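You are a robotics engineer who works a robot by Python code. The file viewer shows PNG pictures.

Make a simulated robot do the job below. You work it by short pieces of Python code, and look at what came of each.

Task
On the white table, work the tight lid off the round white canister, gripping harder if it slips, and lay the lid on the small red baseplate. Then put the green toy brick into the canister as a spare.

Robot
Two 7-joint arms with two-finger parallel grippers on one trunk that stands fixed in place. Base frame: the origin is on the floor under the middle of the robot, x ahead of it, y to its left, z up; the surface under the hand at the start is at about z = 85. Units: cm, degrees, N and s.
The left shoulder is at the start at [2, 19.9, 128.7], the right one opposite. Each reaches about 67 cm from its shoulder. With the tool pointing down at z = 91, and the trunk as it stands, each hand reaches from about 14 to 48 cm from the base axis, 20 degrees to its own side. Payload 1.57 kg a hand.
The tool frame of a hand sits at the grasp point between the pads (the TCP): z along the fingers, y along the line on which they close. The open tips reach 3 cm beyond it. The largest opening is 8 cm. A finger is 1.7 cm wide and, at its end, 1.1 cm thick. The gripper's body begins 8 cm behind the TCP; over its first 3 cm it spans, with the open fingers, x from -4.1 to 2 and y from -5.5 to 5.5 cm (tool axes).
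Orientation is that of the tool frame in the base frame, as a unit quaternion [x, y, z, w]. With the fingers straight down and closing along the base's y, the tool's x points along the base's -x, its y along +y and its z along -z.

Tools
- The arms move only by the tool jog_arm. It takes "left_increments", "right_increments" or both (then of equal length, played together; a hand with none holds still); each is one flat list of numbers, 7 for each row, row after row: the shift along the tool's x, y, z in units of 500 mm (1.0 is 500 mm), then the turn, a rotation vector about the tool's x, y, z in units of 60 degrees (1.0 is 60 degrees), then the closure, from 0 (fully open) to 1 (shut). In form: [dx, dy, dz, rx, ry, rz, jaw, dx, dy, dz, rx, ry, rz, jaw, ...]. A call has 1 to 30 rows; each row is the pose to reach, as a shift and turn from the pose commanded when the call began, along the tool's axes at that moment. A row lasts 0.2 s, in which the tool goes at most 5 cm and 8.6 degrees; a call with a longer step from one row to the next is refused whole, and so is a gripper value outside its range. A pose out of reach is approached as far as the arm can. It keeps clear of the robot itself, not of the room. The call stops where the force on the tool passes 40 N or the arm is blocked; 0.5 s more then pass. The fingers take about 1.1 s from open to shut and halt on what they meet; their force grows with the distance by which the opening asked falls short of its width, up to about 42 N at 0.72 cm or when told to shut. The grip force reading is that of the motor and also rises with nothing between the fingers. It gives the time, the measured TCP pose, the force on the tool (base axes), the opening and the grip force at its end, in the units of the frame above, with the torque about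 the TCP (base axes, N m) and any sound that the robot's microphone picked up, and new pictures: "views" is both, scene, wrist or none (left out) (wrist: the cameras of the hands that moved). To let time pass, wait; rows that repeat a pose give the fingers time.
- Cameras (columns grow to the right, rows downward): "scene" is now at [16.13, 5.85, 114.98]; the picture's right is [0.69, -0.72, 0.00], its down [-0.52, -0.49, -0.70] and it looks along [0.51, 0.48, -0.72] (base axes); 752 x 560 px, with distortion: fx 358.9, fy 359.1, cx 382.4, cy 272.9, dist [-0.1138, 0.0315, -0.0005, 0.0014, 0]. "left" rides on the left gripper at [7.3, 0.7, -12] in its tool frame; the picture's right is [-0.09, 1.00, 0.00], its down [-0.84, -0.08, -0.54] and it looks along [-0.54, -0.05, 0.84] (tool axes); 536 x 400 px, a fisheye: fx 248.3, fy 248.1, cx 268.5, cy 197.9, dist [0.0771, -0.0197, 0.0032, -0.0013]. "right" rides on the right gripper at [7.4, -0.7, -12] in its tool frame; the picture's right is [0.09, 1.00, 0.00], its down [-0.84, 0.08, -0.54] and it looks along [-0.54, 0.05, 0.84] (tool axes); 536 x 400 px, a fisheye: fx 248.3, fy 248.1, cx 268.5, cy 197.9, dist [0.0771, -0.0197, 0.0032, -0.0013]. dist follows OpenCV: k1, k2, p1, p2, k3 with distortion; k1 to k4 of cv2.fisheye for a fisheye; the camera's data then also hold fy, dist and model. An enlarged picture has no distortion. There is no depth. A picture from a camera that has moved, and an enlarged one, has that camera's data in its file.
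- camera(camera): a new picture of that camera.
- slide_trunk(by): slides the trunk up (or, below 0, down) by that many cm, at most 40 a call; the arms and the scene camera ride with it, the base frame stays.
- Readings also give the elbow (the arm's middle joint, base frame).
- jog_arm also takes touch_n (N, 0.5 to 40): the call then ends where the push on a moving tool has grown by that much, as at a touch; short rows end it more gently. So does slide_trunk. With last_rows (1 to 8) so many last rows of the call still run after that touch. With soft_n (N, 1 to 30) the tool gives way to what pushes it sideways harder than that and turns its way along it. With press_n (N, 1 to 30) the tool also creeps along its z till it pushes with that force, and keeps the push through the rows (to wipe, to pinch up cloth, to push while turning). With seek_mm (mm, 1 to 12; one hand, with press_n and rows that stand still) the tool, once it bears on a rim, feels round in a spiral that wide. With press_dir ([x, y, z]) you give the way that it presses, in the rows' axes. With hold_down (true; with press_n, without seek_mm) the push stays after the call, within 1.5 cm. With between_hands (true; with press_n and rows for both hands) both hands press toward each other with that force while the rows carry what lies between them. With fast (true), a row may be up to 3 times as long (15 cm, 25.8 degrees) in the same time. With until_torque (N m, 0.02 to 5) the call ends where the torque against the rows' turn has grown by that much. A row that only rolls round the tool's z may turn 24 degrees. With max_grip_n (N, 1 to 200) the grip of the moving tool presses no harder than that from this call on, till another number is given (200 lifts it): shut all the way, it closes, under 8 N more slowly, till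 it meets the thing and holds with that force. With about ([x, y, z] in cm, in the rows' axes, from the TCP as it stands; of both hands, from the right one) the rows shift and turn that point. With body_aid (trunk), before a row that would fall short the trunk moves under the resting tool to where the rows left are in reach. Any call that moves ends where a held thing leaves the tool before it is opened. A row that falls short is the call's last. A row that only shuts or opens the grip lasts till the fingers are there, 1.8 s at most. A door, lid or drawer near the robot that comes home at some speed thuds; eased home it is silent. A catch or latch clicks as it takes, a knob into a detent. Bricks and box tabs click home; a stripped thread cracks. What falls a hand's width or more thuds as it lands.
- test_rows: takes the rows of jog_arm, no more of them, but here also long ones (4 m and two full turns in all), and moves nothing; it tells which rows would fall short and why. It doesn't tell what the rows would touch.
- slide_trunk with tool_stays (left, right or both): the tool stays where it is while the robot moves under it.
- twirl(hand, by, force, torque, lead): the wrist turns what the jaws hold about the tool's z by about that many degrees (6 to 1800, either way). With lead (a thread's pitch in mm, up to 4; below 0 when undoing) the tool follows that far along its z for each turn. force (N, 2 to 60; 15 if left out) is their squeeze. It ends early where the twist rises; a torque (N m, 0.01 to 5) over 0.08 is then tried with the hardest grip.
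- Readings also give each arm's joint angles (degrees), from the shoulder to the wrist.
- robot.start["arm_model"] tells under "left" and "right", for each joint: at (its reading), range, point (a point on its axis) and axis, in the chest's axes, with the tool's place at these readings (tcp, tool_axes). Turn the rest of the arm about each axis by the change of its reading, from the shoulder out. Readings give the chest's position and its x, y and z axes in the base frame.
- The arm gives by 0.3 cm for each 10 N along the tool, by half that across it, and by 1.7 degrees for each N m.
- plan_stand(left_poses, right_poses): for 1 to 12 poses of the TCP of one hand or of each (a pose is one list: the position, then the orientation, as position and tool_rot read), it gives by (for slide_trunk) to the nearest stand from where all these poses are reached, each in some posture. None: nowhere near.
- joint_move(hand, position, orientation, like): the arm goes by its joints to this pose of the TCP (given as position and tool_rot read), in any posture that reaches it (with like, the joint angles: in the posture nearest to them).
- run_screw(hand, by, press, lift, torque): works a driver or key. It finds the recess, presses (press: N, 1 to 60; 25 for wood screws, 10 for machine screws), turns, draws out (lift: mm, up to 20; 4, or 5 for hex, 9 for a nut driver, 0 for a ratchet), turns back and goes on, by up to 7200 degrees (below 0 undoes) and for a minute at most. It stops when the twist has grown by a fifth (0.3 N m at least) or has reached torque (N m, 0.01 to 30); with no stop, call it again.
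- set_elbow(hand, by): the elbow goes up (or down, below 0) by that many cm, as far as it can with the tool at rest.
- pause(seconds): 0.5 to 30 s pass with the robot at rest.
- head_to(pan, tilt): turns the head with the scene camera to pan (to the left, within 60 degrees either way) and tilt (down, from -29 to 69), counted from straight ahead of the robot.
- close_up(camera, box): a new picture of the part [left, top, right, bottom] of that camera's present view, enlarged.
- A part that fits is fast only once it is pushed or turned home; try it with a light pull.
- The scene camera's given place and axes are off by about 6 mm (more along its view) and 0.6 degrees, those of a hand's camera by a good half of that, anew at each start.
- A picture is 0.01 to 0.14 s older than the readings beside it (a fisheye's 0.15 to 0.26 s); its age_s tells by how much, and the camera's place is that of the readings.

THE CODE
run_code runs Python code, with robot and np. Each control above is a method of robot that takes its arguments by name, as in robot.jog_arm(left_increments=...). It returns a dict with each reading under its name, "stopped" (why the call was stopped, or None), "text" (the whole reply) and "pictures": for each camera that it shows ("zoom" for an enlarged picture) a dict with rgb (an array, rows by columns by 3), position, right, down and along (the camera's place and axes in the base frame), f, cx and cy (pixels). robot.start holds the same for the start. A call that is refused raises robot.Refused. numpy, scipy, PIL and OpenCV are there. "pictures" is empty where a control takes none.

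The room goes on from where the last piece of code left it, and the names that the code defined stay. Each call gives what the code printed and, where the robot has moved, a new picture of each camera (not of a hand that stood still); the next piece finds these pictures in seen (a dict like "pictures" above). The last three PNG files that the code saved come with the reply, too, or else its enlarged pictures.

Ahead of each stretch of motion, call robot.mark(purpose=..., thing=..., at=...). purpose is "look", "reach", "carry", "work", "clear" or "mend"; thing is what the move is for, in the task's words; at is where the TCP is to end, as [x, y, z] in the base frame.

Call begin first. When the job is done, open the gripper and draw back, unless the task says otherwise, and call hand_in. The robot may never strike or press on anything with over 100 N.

Request:
begin()

```text
The code runs in /workdir/runs/start0.
t: 0.0
left_position: [25.99, 38.45, 113.13]
left_tool_rot: [-0.002, 1.0, -0.001, 0.0]
left_force: [-0.2, 0.1, -0.9]
left_ft_torque: [0.0, 0.0, 0.02]
left_grip_width: 8.02
left_finger_force: 0.1
left_joint angles: [2.3, 94.5, 6.9, 109.7, 97.4, -97.2, 20.4]
left_elbow: [4.53, 43.68, 130.88]
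right_position: [29.1, 4.71, 116.64]
right_tool_rot: [-0.002, 1.0, 0.0, 0.0]
right_force: [0.5, -0.1, -0.5]
right_ft_torque: [-0.03, 0.02, -0.02]
right_grip_width: 8.0
right_finger_force: 0.1
right_joint angles: [94.4, -2.3, -73.9, 84.4, -87.0, 106.3, -92.4]
right_elbow: [25.73, -16.36, 131.26]
trunk travel left (down, up): [-66.2, 57.8]
chest position: [0.02, -0.02, 128.76]
chest axes: [[1.0, 0.0004, 0.0], [-0.0004, 1.0, 0.0], [0.0, 0.0, 1.0]]
head pan, tilt: [43.5, 45.7]
at 0 s; pictures: scene, right, left
```

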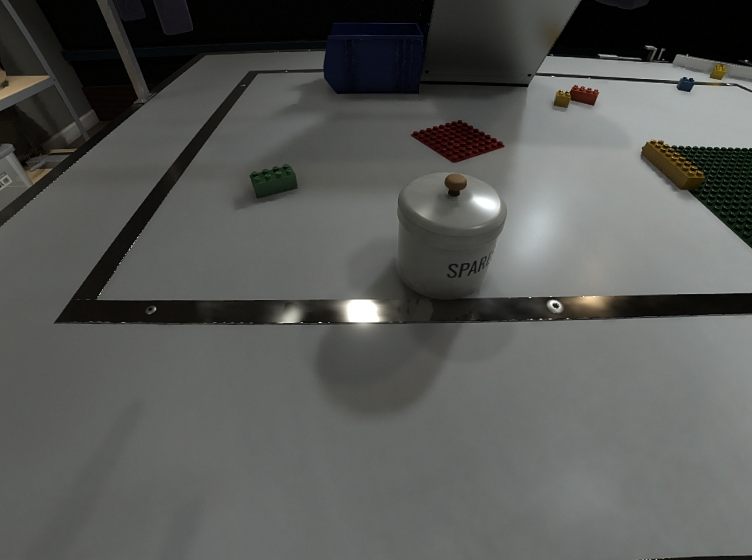

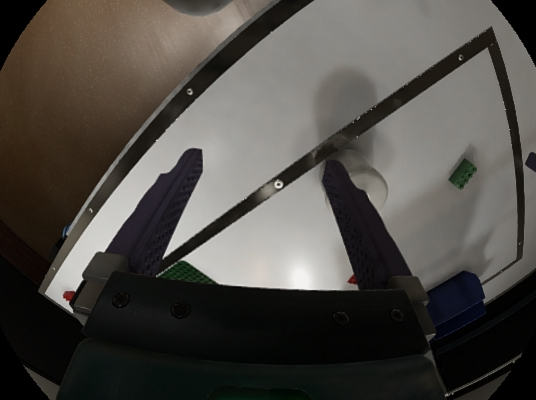

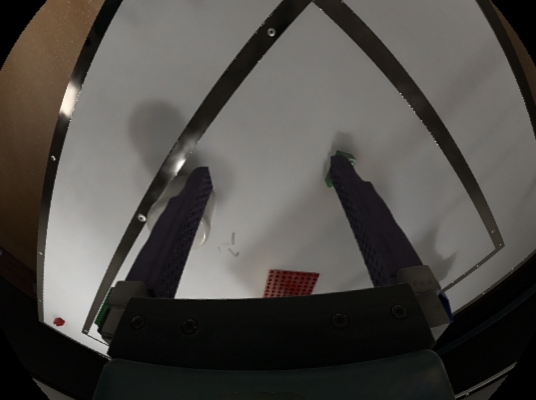

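```python
print(robot.start.keys())
for k,v in robot.start['pictures'].items():
    print(k,{a:b for a,b in v.items() if a!='rgb'})
print(robot.start['arm_model'])
z1=robot.close_up(camera='scene',box=[370,160,540,310])
z2=robot.close_up(camera='scene',box=[220,140,330,220])
z3=robot.close_up(camera='scene',box=[400,100,520,180])
for z in (z1,z2,z3):
    print({a:b for a,b in z['pictures']['zoom'].items() if a!='rgb'}, z['pictures']['zoom']['rgb'].shape)
```

```text
dict_keys(['stopped', 'text', 't', 'left_position', 'left_tool_rot', 'left_force', 'left_ft_torque', 'left_grip_width', 'left_finger_force', 'left_joint angles', 'left_elbow', 'right_position', 'right_tool_rot', 'right_force', 'right_ft_torque', 'right_grip_width', 'right_finger_force', 'right_joint angles', 'right_elbow', 'trunk travel left (down, up)', 'chest position', 'chest axes', 'head pan, tilt', 'pictures', 'arm_model'])
scene {'position': array([ 16.13,   5.85, 114.98]), 'right': array([ 0.6893, -0.7245,  0.    ]), 'down': array([-0.5188, -0.4936, -0.698 ]), 'along': array([ 0.5057,  0.4811, -0.7161]), 'f': 358.9, 'cx': 382.4, 'cy': 272.9, 'fy': 359.1, 'dist': array([-0.1138,  0.0315, -0.0005,  0.0014,  0.    ]), 'model': 'radial', 'age_s': 0.023}
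right {'position': array([ 21.8 ,   3.91, 128.68]), 'right': array([-0.0924,  0.9957,  0.0017]), 'down': array([0.8374, 0.0767, 0.541 ]), 'along': array([ 0.5386,  0.0514, -0.841 ]), 'f': 248.3, 'cx': 268.5, 'cy': 197.9, 'fy': 248.1, 'dist': array([ 0.0771, -0.0197,  0.0032, -0.0013]), 'model': 'fisheye', 'age_s': 0.209}
left {'position': array([ 18.59,  39.34, 125.15]), 'right': array([9.130e-02, 9.959e-01, 4.000e-04]), 'down': array([ 0.8371, -0.0769,  0.5416]), 'along': array([ 0.5394, -0.0492, -0.8406]), 'f': 248.3, 'cx': 268.5, 'cy': 197.9, 'fy': 248.1, 'dist': array([ 0.0771, -0.0197,  0.0032, -0.0013]), 'model': 'fisheye', 'age_s': 0.184}
{'left': {'at': [2.33, 94.48, 6.92, 109.69, 97.38, -97.16, 20.37], 'range': [[-66.0, 170.0], [-23.0, 147.0], [-147.0, 147.0], [2.0, 144.0], [-164.0, 164.0], [-115.0, 115.0], [-172.0, 172.0]], 'point': [[2.0, 13.78, 0.0], [2.0, 19.89, 0.0], [1.98, 27.05, 0.56], [4.51, 43.72, 2.29], [11.95, 43.73, 3.5], [25.92, 38.56, 5.37], [25.92, 38.56, -0.13]], 'axis': [[0.0, -1.0, 0.0], [0.9992, 0.0, 0.0406], [0.0032, -0.9969, -0.0781], [0.1605, 0.0776, -0.984], [-0.9304, 0.3447, -0.1246], [-0.3474, -0.9377, -0.0001], [0.0, -0.0001, 1.0]], 'slides': [False, False, False, False, False, False, False], 'tcp': [25.92, 38.56, -15.63], 'tool_axes': [[-1.0, -0.0007, 0.0], [-0.0007, 1.0, 0.0001], [0.0, 0.0001, -1.0]]}, 'right': {'at': [94.44, -2.27, -73.89, 84.37, -87.01, 106.26, -92.35], 'range': [[-66.0, 170.0], [-23.0, 147.0], [-147.0, 147.0], [2.0, 144.0], [-164.0, 164.0], [-115.0, 115.0], [-172.0, 172.0]], 'point': [[2.0, -13.78, 0.0], [2.0, -19.89, 0.0], [9.15, -19.61, 0.56], [25.67, -16.43, 2.57], [28.56, -9.8, 4.68], [29.14, 4.6, 8.88], [29.14, 4.6, 3.38]], 'axis': [[0.0, -1.0, 0.0], [0.0775, 0.0, -0.997], [0.9962, 0.0396, 0.0774], [-0.0635, -0.2773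, 0.9587], [0.0386, 0.9592, 0.28], [-0.9992, 0.0403, -0.0002], [0.0002, 0.0, -1.0]], 'slides': [False, False, False, False, False, False, False], 'tcp': [29.14, 4.6, -12.12], 'tool_axes': [[-1.0, -0.0007, -0.0002], [-0.0007, 1.0, 0.0], [0.0002, 0.0, -1.0]]}}
{'position': array([ 16.13,   5.85, 114.98]), 'right': array([ 0.6893, -0.7245,  0.    ]), 'down': array([-0.5188, -0.4936, -0.698 ]), 'along': array([ 0.5057,  0.4811, -0.7161]), 'f': 1304.1, 'cx': 103.6, 'cy': 422.7, 'age_s': 0.023} (561, 752, 3)
{'position': array([ 16.13,   5.85, 114.98]), 'right': array([ 0.6893, -0.7245,  0.    ]), 'down': array([-0.5188, -0.4936, -0.698 ]), 'along': array([ 0.5057,  0.4811, -0.7161]), 'f': 2319.1, 'cx': 1092.6, 'cy': 898.1, 'age_s': 0.023} (561, 752, 3)
{'position': array([ 16.13,   5.85, 114.98]), 'right': array([ 0.6893, -0.7245,  0.    ]), 'down': array([-0.5188, -0.4936, -0.698 ]), 'along': array([ 0.5057,  0.4811, -0.7161]), 'f': 2152.8, 'cx': -106.3, 'cy': 1100.3, 'age_s': 0.023} (561, 752, 3)
at 0 s; pictures: 002_zoom.png, 003_zoom.png, 004_zoom.png
```

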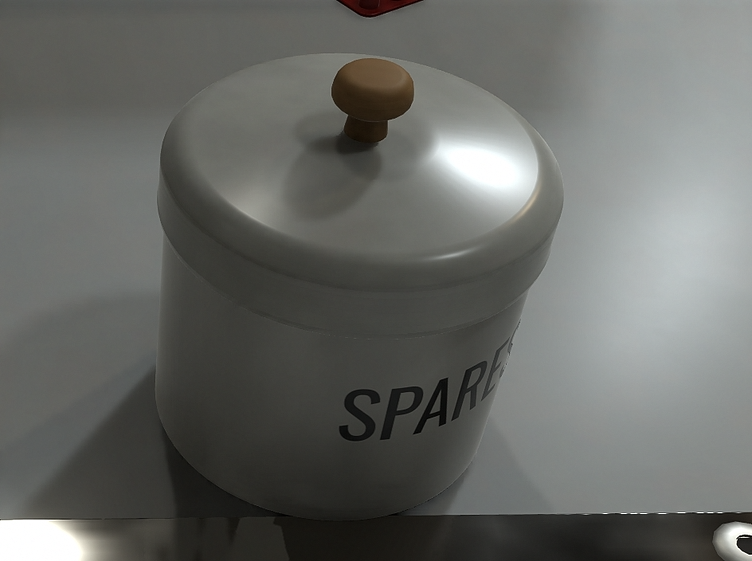

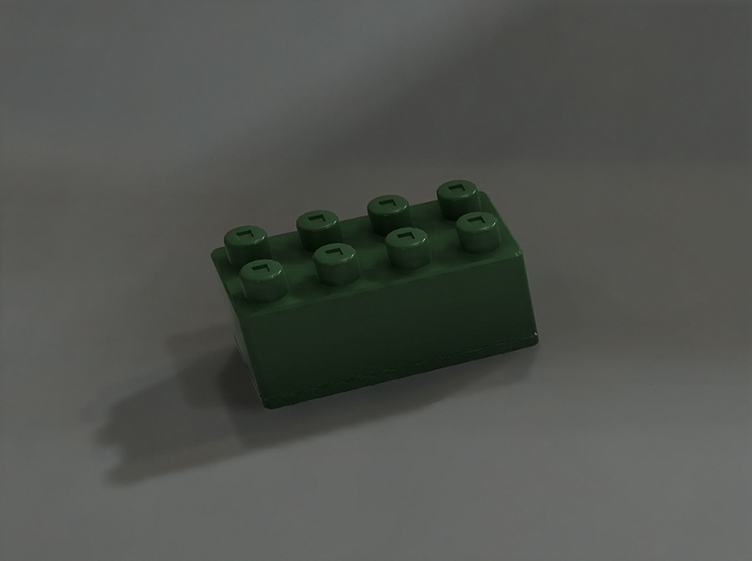

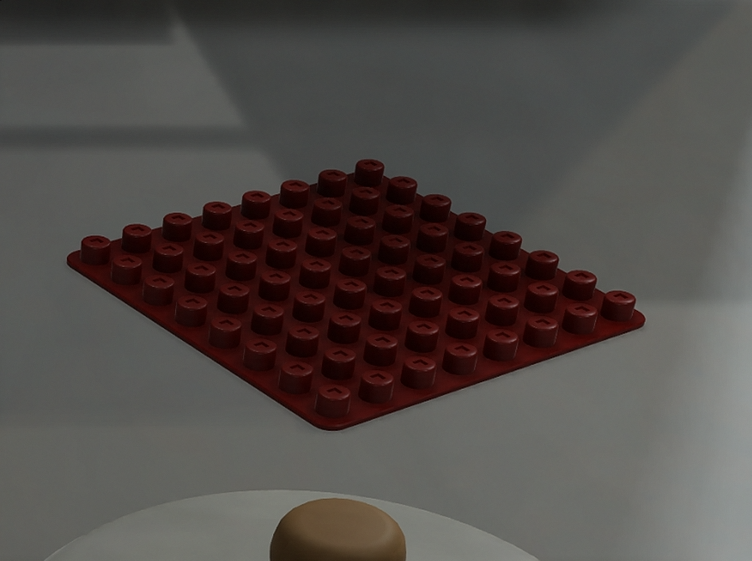

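```python
import cv2
from PIL import Image, ImageDraw
from scipy.spatial.transform import Rotation as Rot
from scipy.optimize import least_squares
np.set_printoptions(precision=3,suppress=True,linewidth=150)
def Kof(c): return np.array([[c['f'],0,c['cx']],[0,c.get('fy',c['f']),c['cy']],[0,0,1.]])
def Rc(c): return np.stack([c['right'],c['down'],c['along']],1)
def ray(c,uv):
    p=np.array(uv,float).reshape(-1,1,2); K=Kof(c); m=c.get('model')
    if m=='fisheye': n=cv2.fisheye.undistortPoints(p,K,np.array(c['dist'],float)).reshape(-1,2)
    elif m=='radial': n=cv2.undistortPointsIter(p,K,np.array(c['dist'],float),None,None,(3,100,1e-9)).reshape(-1,2)
    else: n=(p.reshape(-1,2)-K[:2,2])/[K[0,0],K[1,1]]
    d=np.c_[n,np.ones(len(n))]@Rc(c).T
    d/=np.linalg.norm(d,axis=1,keepdims=True)
    return d[0] if np.ndim(uv)==1 else d
def proj(c,P):
    P=np.array(P,float); X=(P.reshape(-1,3)-c['position'])@np.linalg.inv(Rc(c)).T; K=Kof(c); m=c.get('model')
    if m=='fisheye':
        r=np.hypot(X[:,0],X[:,1]); th=np.arctan2(r,X[:,2]); k=c['dist']
        td=th*(1+k[0]*th**2+k[1]*th**4+k[2]*th**6+k[3]*th**8)
        uv=X[:,:2]/np.maximum(r,1e-9)[:,None]*td[:,None]*[K[0,0],K[1,1]]+K[:2,2]
    elif m=='radial': uv=cv2.projectPoints(X,np.zeros(3),np.zeros(3),K,np.array(c['dist'],float))[0].reshape(-1,2)
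    else: uv=X[:,:2]/X[:,2:]*[K[0,0],K[1,1]]+K[:2,2]
    return uv[0] if P.ndim==1 else uv
def onz(c,uv,z):
    d=ray(c,uv); o=c['position']
    return o+d*((z-o[2])/d[...,2])[...,None]
def tri(obs):
    A=np.zeros((3,3));b=np.zeros(3)
    for c,uv in obs:
        d=ray(c,uv);M=np.eye(3)-np.outer(d,d);A+=M;b+=M@c['position']
    P=np.linalg.solve(A,b)
    return P,[np.linalg.norm(np.cross(P-c['position'],ray(c,uv))) for c,uv in obs]
S0=robot.start['pictures']
Z1,Z2,Z3=[z['pictures']['zoom'] for z in (z1,z2,z3)]
print('screw a',tri([(S0['scene'],(555,305)),(S0['right'],(278,184)),(S0['left'],(142,218))]))
print('screw b',tri([(S0['scene'],(151,310)),(S0['right'],(461,58)),(S0['left'],(271,32))]))
print('brick',tri([(S0['scene'],(273,178)),(S0['right'],(463,174))]))
for z in (85,):
    c=onz(Z3,[(64,261),(330,434),(650,322)],z);print(c,np.linalg.norm(np.diff(c,axis=0),axis=1))
    c=onz(Z2,[(266,409),(540,343)],z);print(c,np.linalg.norm(np.diff(c,axis=0),axis=1))
    print(onz(Z1,[(156,400),(200,470),(350,520),(440,492),(477,450)],z))
zr=robot.close_up(camera='right',box=[300,125,420,225])['pictures']['zoom']
zl=robot.close_up(camera='left',box=[130,165,250,265])['pictures']['zoom']
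zl2=robot.close_up(camera='left',box=[240,130,400,310])['pictures']['zoom']
```

```text
screw a (array([46.962,  8.616, 84.625]), [np.float64(0.31598090455372263), np.float64(0.5629546398959533), np.float64(0.30019302272392334)])
screw b (array([15.362, 39.919, 85.404]), [np.float64(0.17844326865991234), np.float64(0.34653745938362246), np.float64(0.20901939899310099)])
brick (array([37.383, 47.171, 88.956]), [np.float64(0.02973062306792906), np.float64(0.029730623067931852)])
[[67.618 47.461 85.   ]
 [64.449 35.049 85.   ]
 [76.602 32.034 85.   ]] [12.81  12.521]
[[35.598 50.298 85.   ]
 [41.556 47.999 85.   ]] [6.386]
[[39.231 25.465 85.   ]
 [37.878 22.414 85.   ]
 [39.438 17.846 85.   ]
 [42.239 16.517 85.   ]
 [44.53  16.654 85.   ]]
at 0 s; pictures: 005_zoom.png, 006_zoom.png, 007_zoom.png
```

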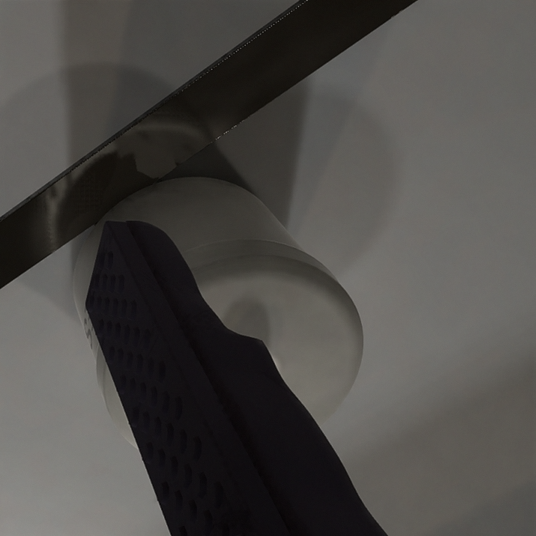

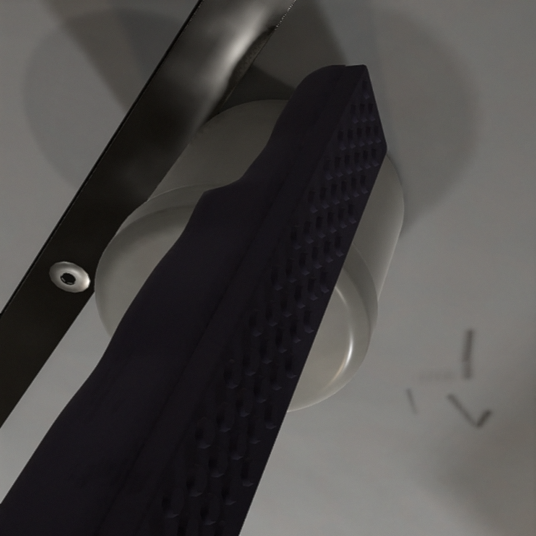

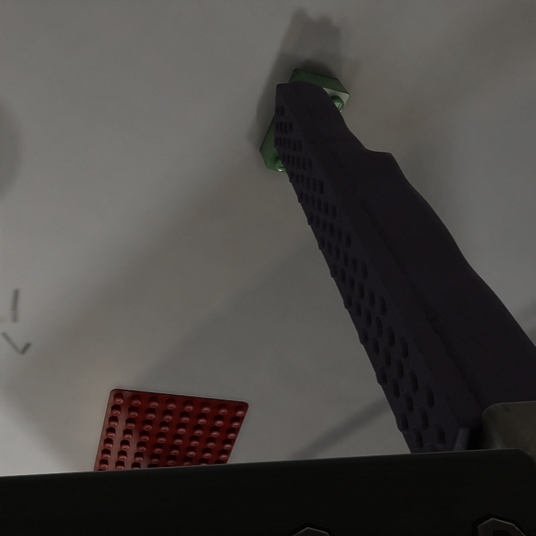

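```python
a=robot.close_up(camera='left',box=[30,280,130,360])['pictures']['zoom']
b=robot.close_up(camera='right',box=[30,210,240,340])['pictures']['zoom']
c=robot.close_up(camera='scene',box=[500,30,752,260])['pictures']['zoom']
print(tri([(Z3,(330,434)),(zl2,(111,388))]),tri([(Z3,(64,261)),(zl2,(250,402))]))
print(onz(S0['left'],(59,322),86),onz(S0['right'],(68,296),86))
```

```text
(array([64.968, 35.316, 84.76 ]), [np.float64(0.07242633022319608), np.float64(0.07242633022320204)]) (array([68.211, 47.925, 84.677]), [np.float64(0.02019074467076704), np.float64(0.02019074467076751)])
[102.553 -65.1    86.   ] [101.676 -67.247  86.   ]
at 0 s; pictures: 008_zoom.png, 009_zoom.png, 010_zoom.png
```

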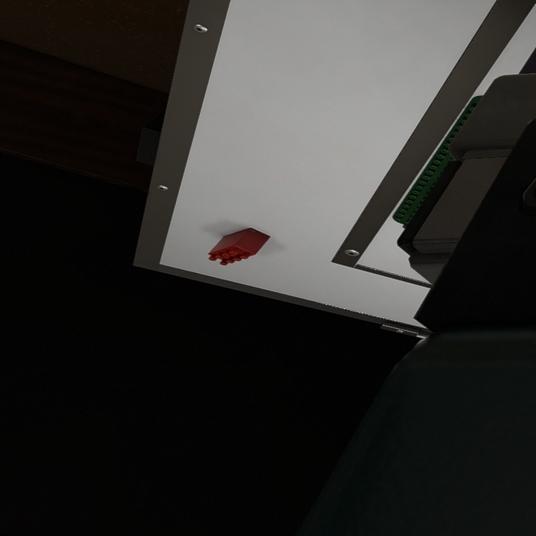

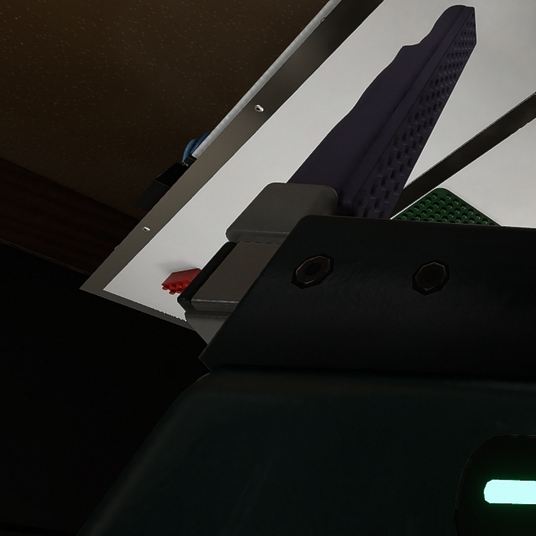

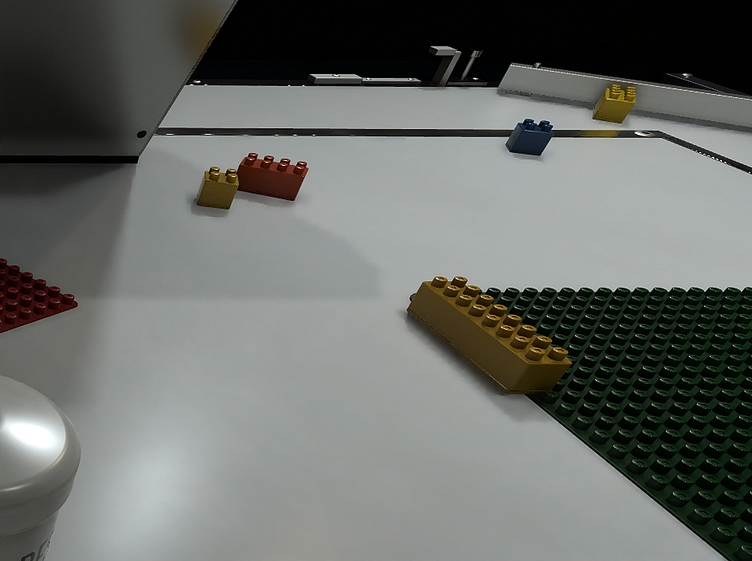

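```python
def save(img,name,g=0.6,s=1):
    a=(255*(np.clip(img/np.percentile(img,99.0),0,1))**g).astype(np.uint8)
    im=Image.fromarray(a)
    if s!=1: im=im.resize((int(im.width*s),int(im.height*s)),Image.LANCZOS)
    im.save(name); return im
ZK=robot.close_up(camera='scene',box=[425,163,487,209])['pictures']['zoom']
print({a:b for a,b in ZK.items() if a!='rgb'})
save(Z1['rgb'],'can.png',0.6,2)
save(ZK['rgb'],'knob.png',0.6,1)
save(zr['rgb'],'canr.png',0.6,2)
```

```text
{'position': array([ 16.13,   5.85, 114.98]), 'right': array([ 0.689, -0.725,  0.   ]), 'down': array([-0.519, -0.494, -0.698]), 'along': array([ 0.506,  0.481, -0.716]), 'f': 4212.5, 'cx': -499.7, 'cy': 1313.1, 'age_s': 0.023}
at 0 s; pictures: can.png, knob.png, canr.png
```

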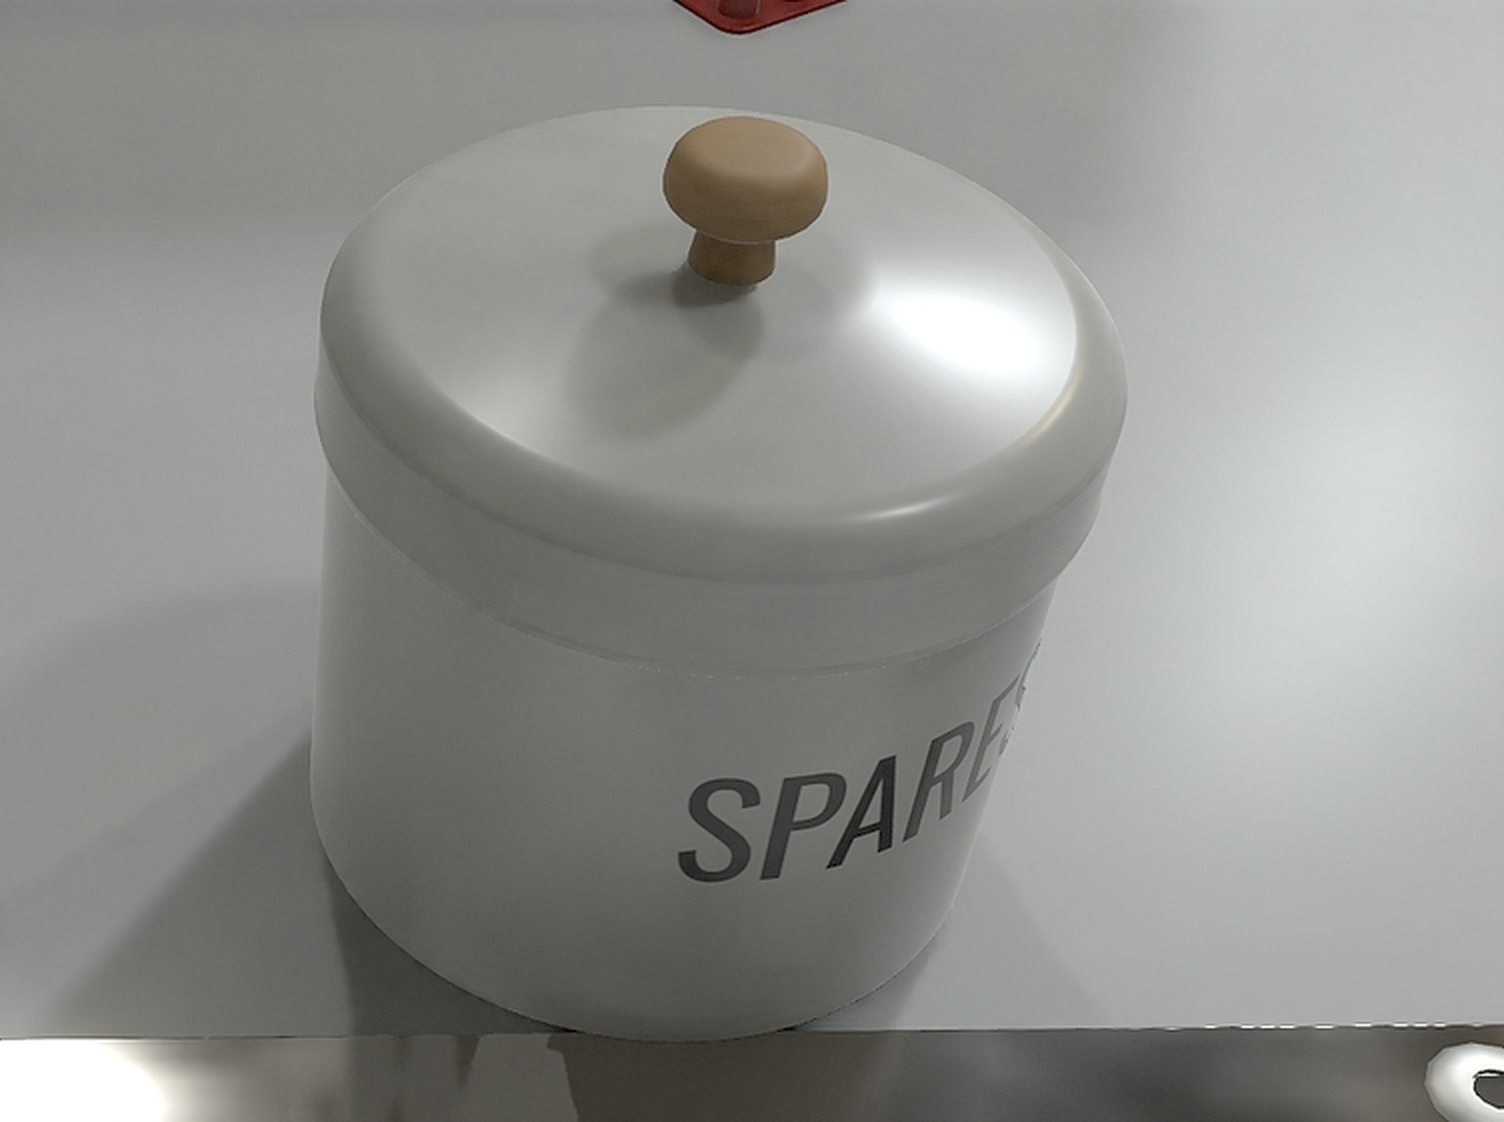

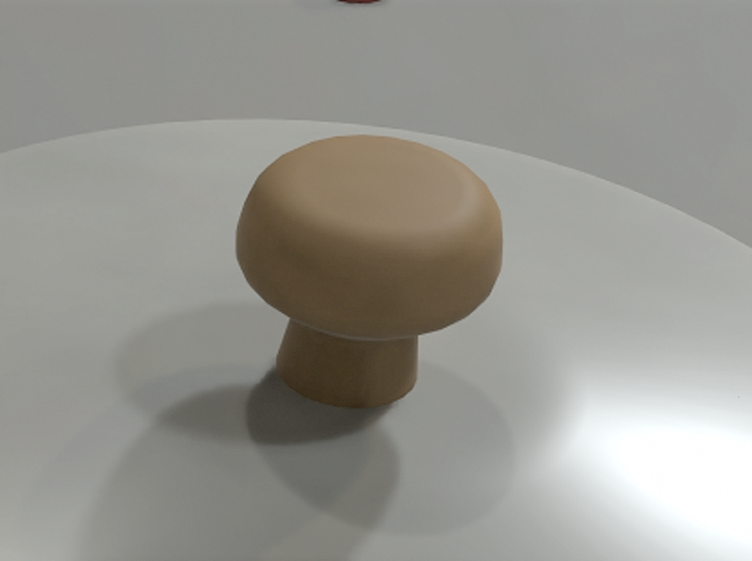

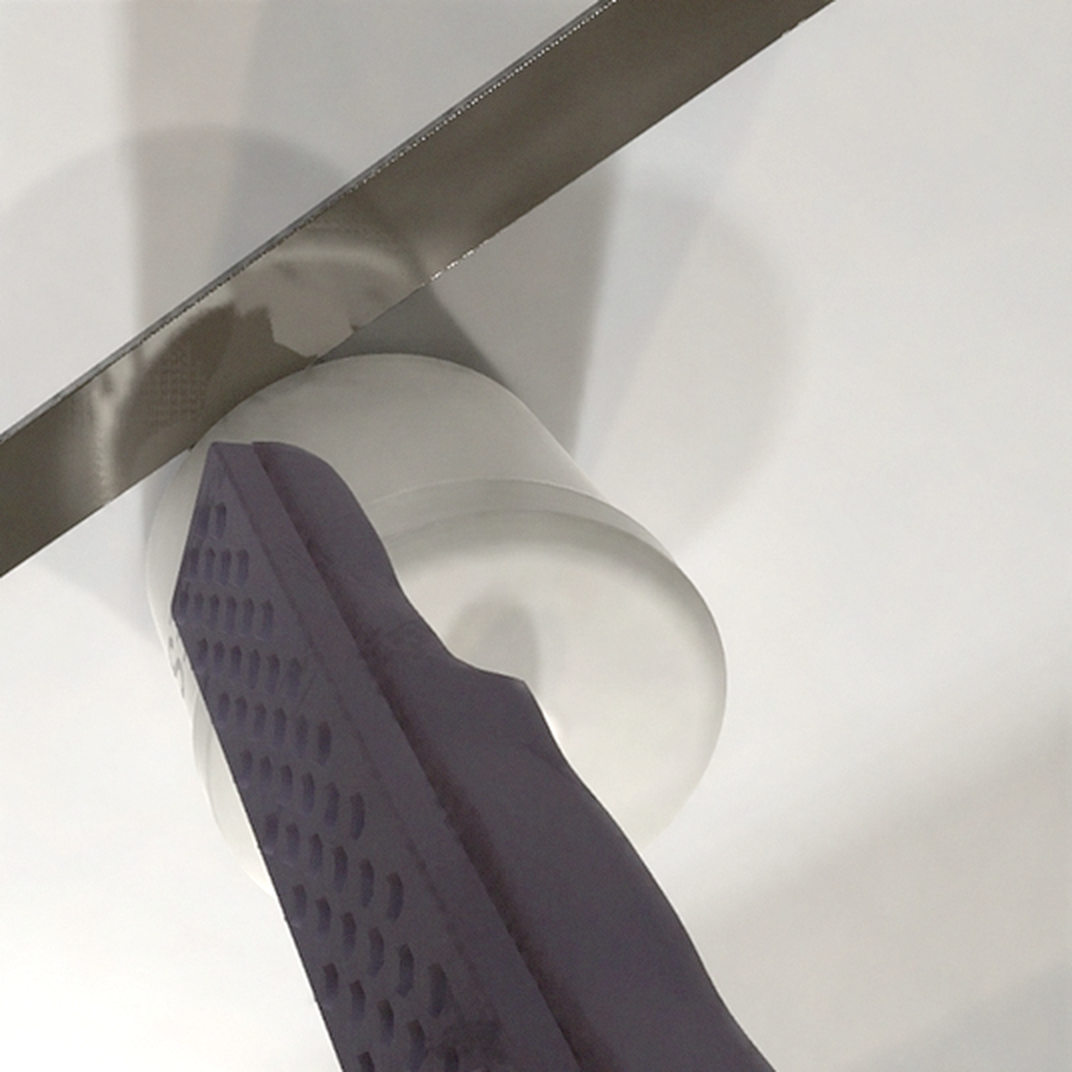

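```python
def circ(P):
    A=np.c_[2*P[:,:2],np.ones(len(P))];s=np.linalg.lstsq(A,(P[:,:2]**2).sum(1),rcond=None)[0]
    r=np.sqrt(s[2]+s[0]**2+s[1]**2);return s[:2],r,np.std(np.linalg.norm(P[:,:2]-s[:2],axis=1))
base=np.array([(312,800),(330,865),(400,945),(500,1005),(570,1028),(680,1041),(790,1029),(870,990),(920,950),(950,905)])/2
for z in (84.7,85,85.3): print('base',z,circ(onz(Z1,base,z)))
skirt=np.array([(315,410),(328,465),(400,553),(500,617),(600,655),(700,675),(780,677),(900,660),(1000,620),(1060,575),(1090,530)])/2
for z in (91,91.5,92,92.5,93): print('skirt',z,circ(onz(Z1,skirt,z)))
top=np.array([(321,330),(345,410),(420,482),(520,537),(640,571),(780,583),(900,570),(1000,535),(1080,485),(1126,390)])/2
for z in (92.5,93,93.5,94): print('top',z,circ(onz(Z1,top,z)))
kb=np.array([(277,362),(290,386),(320,402),(360,408),(395,401),(416,380)])
for z in (94.5,95,95.5,96): print('knobbase',z,circ(onz(ZK,kb,z)))
for z in (96,96.5,97,97.5): 
    p=onz(ZK,[(236,240),(503,245)],z);print('knob mid',z,p.mean(0),np.linalg.norm(p[0]-p[1]), onz(ZK,(378,183),z+.5))
rb=np.array([(147,560),(160,500),(195,445),(250,398),(320,363),(400,353),(470,370),(520,400)])/2
print('right base',circ(onz(zr,rb,85)))
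rt=np.array([(400,540),(450,515),(520,508),(600,522),(670,560),(715,620),(727,690),(710,770),(660,835),(250,868),(215,800)])/2
for z in (93,93.5,94):print('right top',z,circ(onz(zr,rt,z)))
lt=np.array([(96,290),(105,255),(140,220),(190,203),(112,345),(300,410),(345,385),(368,340),(365,295)])
for z in (93,93.5,94):print('left top',z,circ(onz(zl,lt,z)))
```

```text
base 84.7 (array([43.299, 21.909]), np.float64(5.356428247785376), np.float64(0.027531099136571847))
base 85 (array([43.03, 21.75]), np.float64(5.303359275713586), np.float64(0.027258333953578948))
base 85.3 (array([42.76 , 21.591]), np.float64(5.250290303641649), np.float64(0.02698556877059104))
skirt 91 (array([44.977, 22.769]), np.float64(5.932267748804124), np.float64(0.03660185369511814))
skirt 91.5 (array([44.375, 22.417]), np.float64(5.808575760714004), np.float64(0.03583867909763792))
skirt 92 (array([43.774, 22.064]), np.float64(5.684883772624098), np.float64(0.03507550450016105))
skirt 92.5 (array([43.172, 21.711]), np.float64(5.561191784533836), np.float64(0.03431232990267955))
skirt 93 (array([42.571, 21.358]), np.float64(5.437499796443645), np.float64(0.03354915530519959))
top 92.5 (array([45.062, 22.919]), np.float64(5.932402722030989), np.float64(0.03286051997471178))
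top 93 (array([44.418, 22.539]), np.float64(5.800454262910518), np.float64(0.03212963652331894))
top 93.5 (array([43.775, 22.16 ]), np.float64(5.668505803790957), np.float64(0.03139875307192255))
top 94 (array([43.131, 21.78 ]), np.float64(5.536557344671263), np.float64(0.030667869620529083))
knobbase 94.5 (array([43.966, 22.177]), np.float64(0.6011200041164183), np.float64(0.003908419170001829))
knobbase 95 (array([43.287, 21.778]), np.float64(0.5864442227673244), np.float64(0.0038129987801041937))
knobbase 95.5 (array([42.607, 21.38 ]), np.float64(0.5717684414161482), np.float64(0.003717578390214497))
knobbase 96 (array([41.928, 20.981]), np.float64(0.557092660065276), np.float64(0.0036221580003224646))
knob mid 96 [43.603 21.954 96.   ] 2.2233594992158463 [43.683 22.014 96.5  ]
knob mid 96.5 [42.879 21.53  96.5  ] 2.1647883849056253 [42.938 21.577 97.   ]
knob mid 97 [42.156 21.105 97.   ] 2.1062172705954114 [42.192 21.139 97.5  ]
knob mid 97.5 [41.432 20.681 97.5  ] 2.047646156285195 [41.447 20.702 98.   ]
right base (array([42.611, 21.378]), np.float64(5.3270586010952), np.float64(0.02190568280510681))
right top 93 (array([43.258, 21.985]), np.float64(5.683559840517892), np.float64(0.05862035671469473))
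right top 93.5 (array([42.957, 21.731]), np.float64(5.6039135423043245), np.float64(0.05779888310602387))
right top 94 (array([42.656, 21.478]), np.float64(5.524267244090602), np.float64(0.05697740949735383))
left top 93 (array([44.11 , 21.028]), np.float64(5.741965445543973), np.float64(0.08136518113335509))
left top 93.5 (array([43.713, 21.312]), np.float64(5.6526658274175645), np.float64(0.08009978173781152))
left top 94 (array([43.316, 21.597]), np.float64(5.563366209290659), np.float64(0.07883438234227035))
at 0 s; pictures: none, as the robot has not moved
```

```python
E=onz(S0['right'],[(276,0),(200,62),(130,145),(80,212)],85);print(E)
E2=onz(S0['left'],[(100,10),(60,100),(42,200),(36,280)],85);print(E2)
P=np.r_[E,E2][:,:2];m=P.mean(0);u,s,vt=np.linalg.svd(P-m);n=vt[1]*np.sign(vt[1,0]);print('edge n',n,'d',n@m)
def tool(r,h): return np.array(r[h+'_position']),Rot.from_quat(r[h+'_tool_rot']).as_matrix()
p,R=tool(robot.start,'right')
def onpad(c,uv,p,R,y):
    o=R.T@(c['position']-p);d=ray(c,uv)@R
    return o+d*((y-o[1])/d[:,1])[:,None]
print(onpad(zr,np.array([(213,443),(172,612),(250,830),(340,1070),(330,650),(450,880),(550,1070)])/2,p,R,4.0))
p,R=tool(robot.start,'left')
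print(onpad(zl,np.array([(366,66),(387,153),(320,330),(240,535),(290,240),(200,440)]),p,R,-4.0))
def Rt(az,tilt,roll=0):
    a,t=np.radians([az,tilt]);z=np.array([np.cos(a)*np.cos(t),np.sin(a)*np.cos(t),-np.sin(t)])
    x=np.array([np.cos(a)*np.sin(t),np.sin(a)*np.sin(t),np.cos(t)])
    return np.stack([x,np.cross(z,x),z],1)@Rot.from_euler('z',roll,degrees=True).as_matrix()
def Q(R): return Rot.from_matrix(R).as_quat().tolist()
sh=np.array([2,19.9]);az=17.0
for tilt in (5,10,20,30,45):
    for d in (60,62,64,65,66,67,68,70):
        pos=[*(sh+d*np.array([np.cos(np.radians(az)),np.sin(np.radians(az))])),89.8]
        r=robot.plan_stand(left_poses=[[float(v) for v in pos]+Q(Rt(az,tilt))])
        print(tilt,d,r['text'][:150].replace('\n',' | '))
```

```text
[[ 13.045   4.351  85.   ]
 [ 23.934  -7.302  85.   ]
 [ 39.745 -22.231  85.   ]
 [ 58.557 -41.629  85.   ]]
[[  6.039  13.283  85.   ]
 [ 18.74   -0.343  85.   ]
 [ 39.759 -19.864  85.   ]
 [ 73.061 -53.782  85.   ]]
edge n [0.706 0.708] d 12.802135958429105
[[ 0.657  4.     3.844]
 [-1.12   4.     3.876]
 [-1.204  4.     0.393]
 [-1.216  4.    -2.409]
 [ 0.805  4.    -0.159]
 [ 0.828  4.    -2.954]
 [ 0.848  4.    -4.634]]
[[ 0.399 -4.     3.558]
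 [-1.337 -4.     3.501]
 [-1.295 -4.    -1.465]
 [-1.217 -4.    -4.976]
 [ 0.267 -4.    -1.463]
 [ 0.22  -4.    -4.921]]
5 60 by: -40.0
5 62 by: -40.0
5 64 by: -40.0
5 65 by: None
5 66 by: None
5 67 by: None
5 68 by: None
5 70 by: None
10 60 by: -30.0
10 62 by: -30.0
10 64 by: -30.0
10 65 by: None
10 66 by: None
10 67 by: None
10 68 by: None
10 70 by: None
20 60 by: -30.0
20 62 by: -30.0
20 64 by: None
20 65 by: None
20 66 by: None
20 67 by: None
20 68 by: None
20 70 by: None
30 60 by: -30.0
30 62 by: -30.0
30 64 by: None
30 65 by: None
30 66 by: None
30 67 by: None
30 68 by: None
30 70 by: None
45 60 by: None
45 62 by: None
45 64 by: None
45 65 by: None
45 66 by: None
45 67 by: None
45 68 by: None
45 70 by: None
at 0 s; pictures: scene
```

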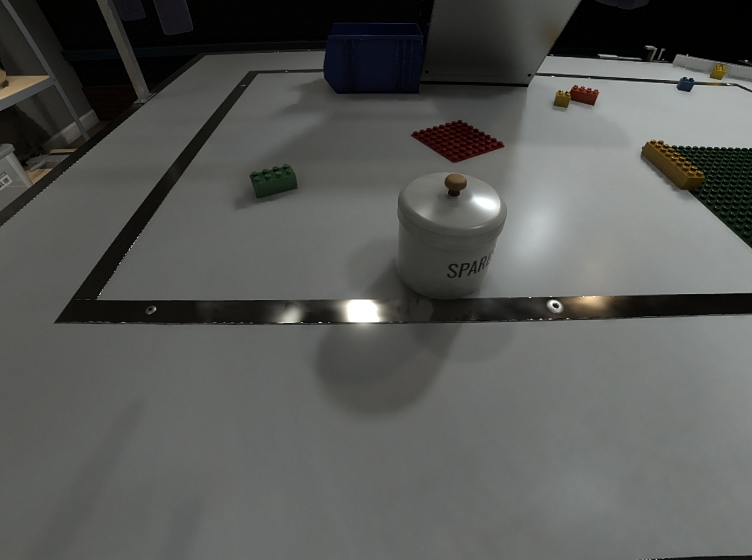

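```python
def row(p0,R0,p,R,jaw):
    return [*(R0.T@(np.array(p)-p0)/50.), *(Rot.from_matrix(R0.T@R).as_rotvec(degrees=True)/60.), jaw]
pL,RL=tool(robot.start,'left')
SH=np.array([2,19.9,128.76])
for D in (62,64,65,66,66.5,67,68,70):
    Rg=Rt(17,12);pg=SH+D*Rg[:,2]
    rows=row(pL,RL,SH+52*Rg[:,2],Rg,0)+row(pL,RL,pg,Rg,0)
    r=robot.test_rows(left_increments=[float(v) for v in rows])
    print(D,r['text'])
```

```text
62 left hand would fall short: row 1, 2 (row 1: the arm would meet the robot's body; short by 25.4 cm and 167.0 degrees; another posture of the arm reaches the last pose; with body_aid the robot looks for a place from which the rows are in reach)
64 left hand would fall short: row 1, 2 (row 1: the arm would meet the robot's body; short by 25.4 cm and 167.0 degrees; another posture of the arm reaches the last pose; with body_aid the robot looks for a place from which the rows are in reach)
65 left hand would fall short: row 1, 2 (row 1: the arm would meet the robot's body; short by 25.4 cm and 167.0 degrees; another posture of the arm reaches the last pose; with body_aid the robot looks for a place from which the rows are in reach)
66 left hand would fall short: row 1, 2 (row 1: the arm would meet the robot's body; short by 25.4 cm and 167.0 degrees; another posture of the arm reaches the last pose; with body_aid the robot looks for a place from which the rows are in reach)
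66.5 left hand would fall short: row 1, 2 (row 1: the arm would meet the robot's body; short by 25.4 cm and 167.0 degrees; another posture of the arm reaches the last pose; with body_aid the robot looks for a place from which the rows are in reach)
67 left hand would fall short: row 1, 2 (row 1: the arm would meet the robot's body; short by 25.4 cm and 167.0 degrees; another posture of the arm reaches the last pose; with body_aid the robot looks for a place from which the rows are in reach)
68 left hand would fall short: row 1, 2 (row 1: the arm would meet the robot's body; short by 25.4 cm and 167.0 degrees; the last pose is in reach with the trunk moved by -5.0 cm; with body_aid the robot looks for a place from which the rows are in reach)
70 left hand would fall short: row 1, 2 (row 1: the arm would meet the robot's body; short by 25.4 cm and 167.0 degrees; no clear posture reaches the last pose from here; with body_aid the robot looks for a place from which the rows are in reach)
at 0 s; pictures: scene
```

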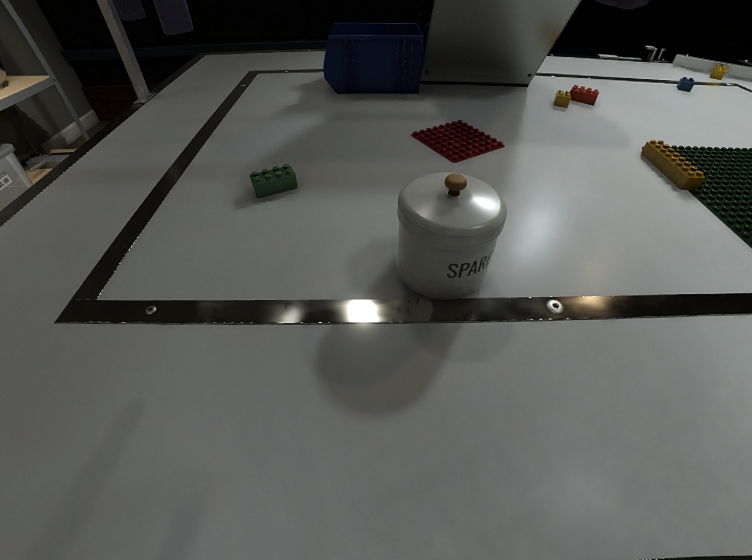

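```python
# stud tops: (i along +x edge, j along +y edge)
st={(0,0):(333,394),(1,0):(377,380),(2,0):(419,366),(3,0):(461,352),(4,0):(502,339),(5,0):(542,325),(6,0):(581,312),(7,0):(620,299),
(0,1):(295,371),(0,2):(260,348),(0,3):(225,327),(0,4):(191,305),(0,5):(158,284),(0,6):(126,263),(0,7):(95,243),
(1,7):(137,231),(2,7):(177,220),(3,7):(217,209),(4,7):(256,198),(5,7):(295,187),(6,7):(333,177),(7,7):(370,166),
(7,6):(403,183),(7,5):(437,201),(7,4):(472,220),(7,3):(507,239),(7,2):(544,258),(7,1):(581,278)}
obj=np.array([[(i-3.5)*1.6,(j-3.5)*1.6,0] for i,j in st]);im=np.array(list(st.values()),float)
def pnp(c,obj,im):
    ok,rv,tv=cv2.solvePnP(obj,im,Kof(c),None,flags=cv2.SOLVEPNP_IPPE)
    rv,tv=cv2.solvePnPRefineLM(obj,im,Kof(c),None,rv,tv)
    e=cv2.projectPoints(obj,rv,tv,Kof(c),None)[0].reshape(-1,2)-im
    return c['position']+Rc(c)@tv.ravel(),Rc(c)@cv2.Rodrigues(rv)[0],np.abs(e).mean()
print(pnp(Z3,obj,im))
bs={(0,0):(261,270),(1,0):(334,253),(2,0):(406,237),(3,0):(476,221),(0,1):(244,236),(1,1):(317,220),(2,1):(387,205),(3,1):(456,190)}
ob=np.array([[(i-1.5)*1.6,(j-.5)*1.6,0] for i,j in bs]);ib=np.array(list(bs.values()),float)
print(pnp(Z2,ob,ib)); B=onz(Z2,ib,87.37);print(B,B.mean(0))
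zp=robot.close_up(camera='left',box=[250,245,335,310])['pictures']['zoom']
save(zp['rgb'],'pl.png',0.6,2)
zb=robot.close_up(camera='right',box=[110,0,330,110])['pictures']['zoom']
save(zb['rgb'],'base.png',0.6,1.5)
save(S0['scene']['rgb'],'sc.png',0.8,1.5)
```

```text
(array([71.902, 39.646, 85.734]), array([[ 0.971,  0.241,  0.006],
       [-0.241,  0.971, -0.008],
       [-0.008,  0.007,  1.   ]]), np.float64(0.2614723207500503))
(array([38.845, 50.045, 88.291]), array([[ 0.943,  0.333,  0.015],
       [-0.333,  0.943,  0.   ],
       [-0.014, -0.005,  1.   ]]), np.float64(0.2157688044449273))
[[37.034 51.665 87.37 ]
 [38.588 51.099 87.37 ]
 [40.13  50.502 87.37 ]
 [41.67  49.926 87.37 ]
 [37.584 53.243 87.37 ]
 [39.149 52.642 87.37 ]
 [40.668 52.043 87.37 ]
 [42.198 51.449 87.37 ]] [39.628 51.571 87.37 ]
at 0 s; pictures: pl.png, base.png, sc.png
```

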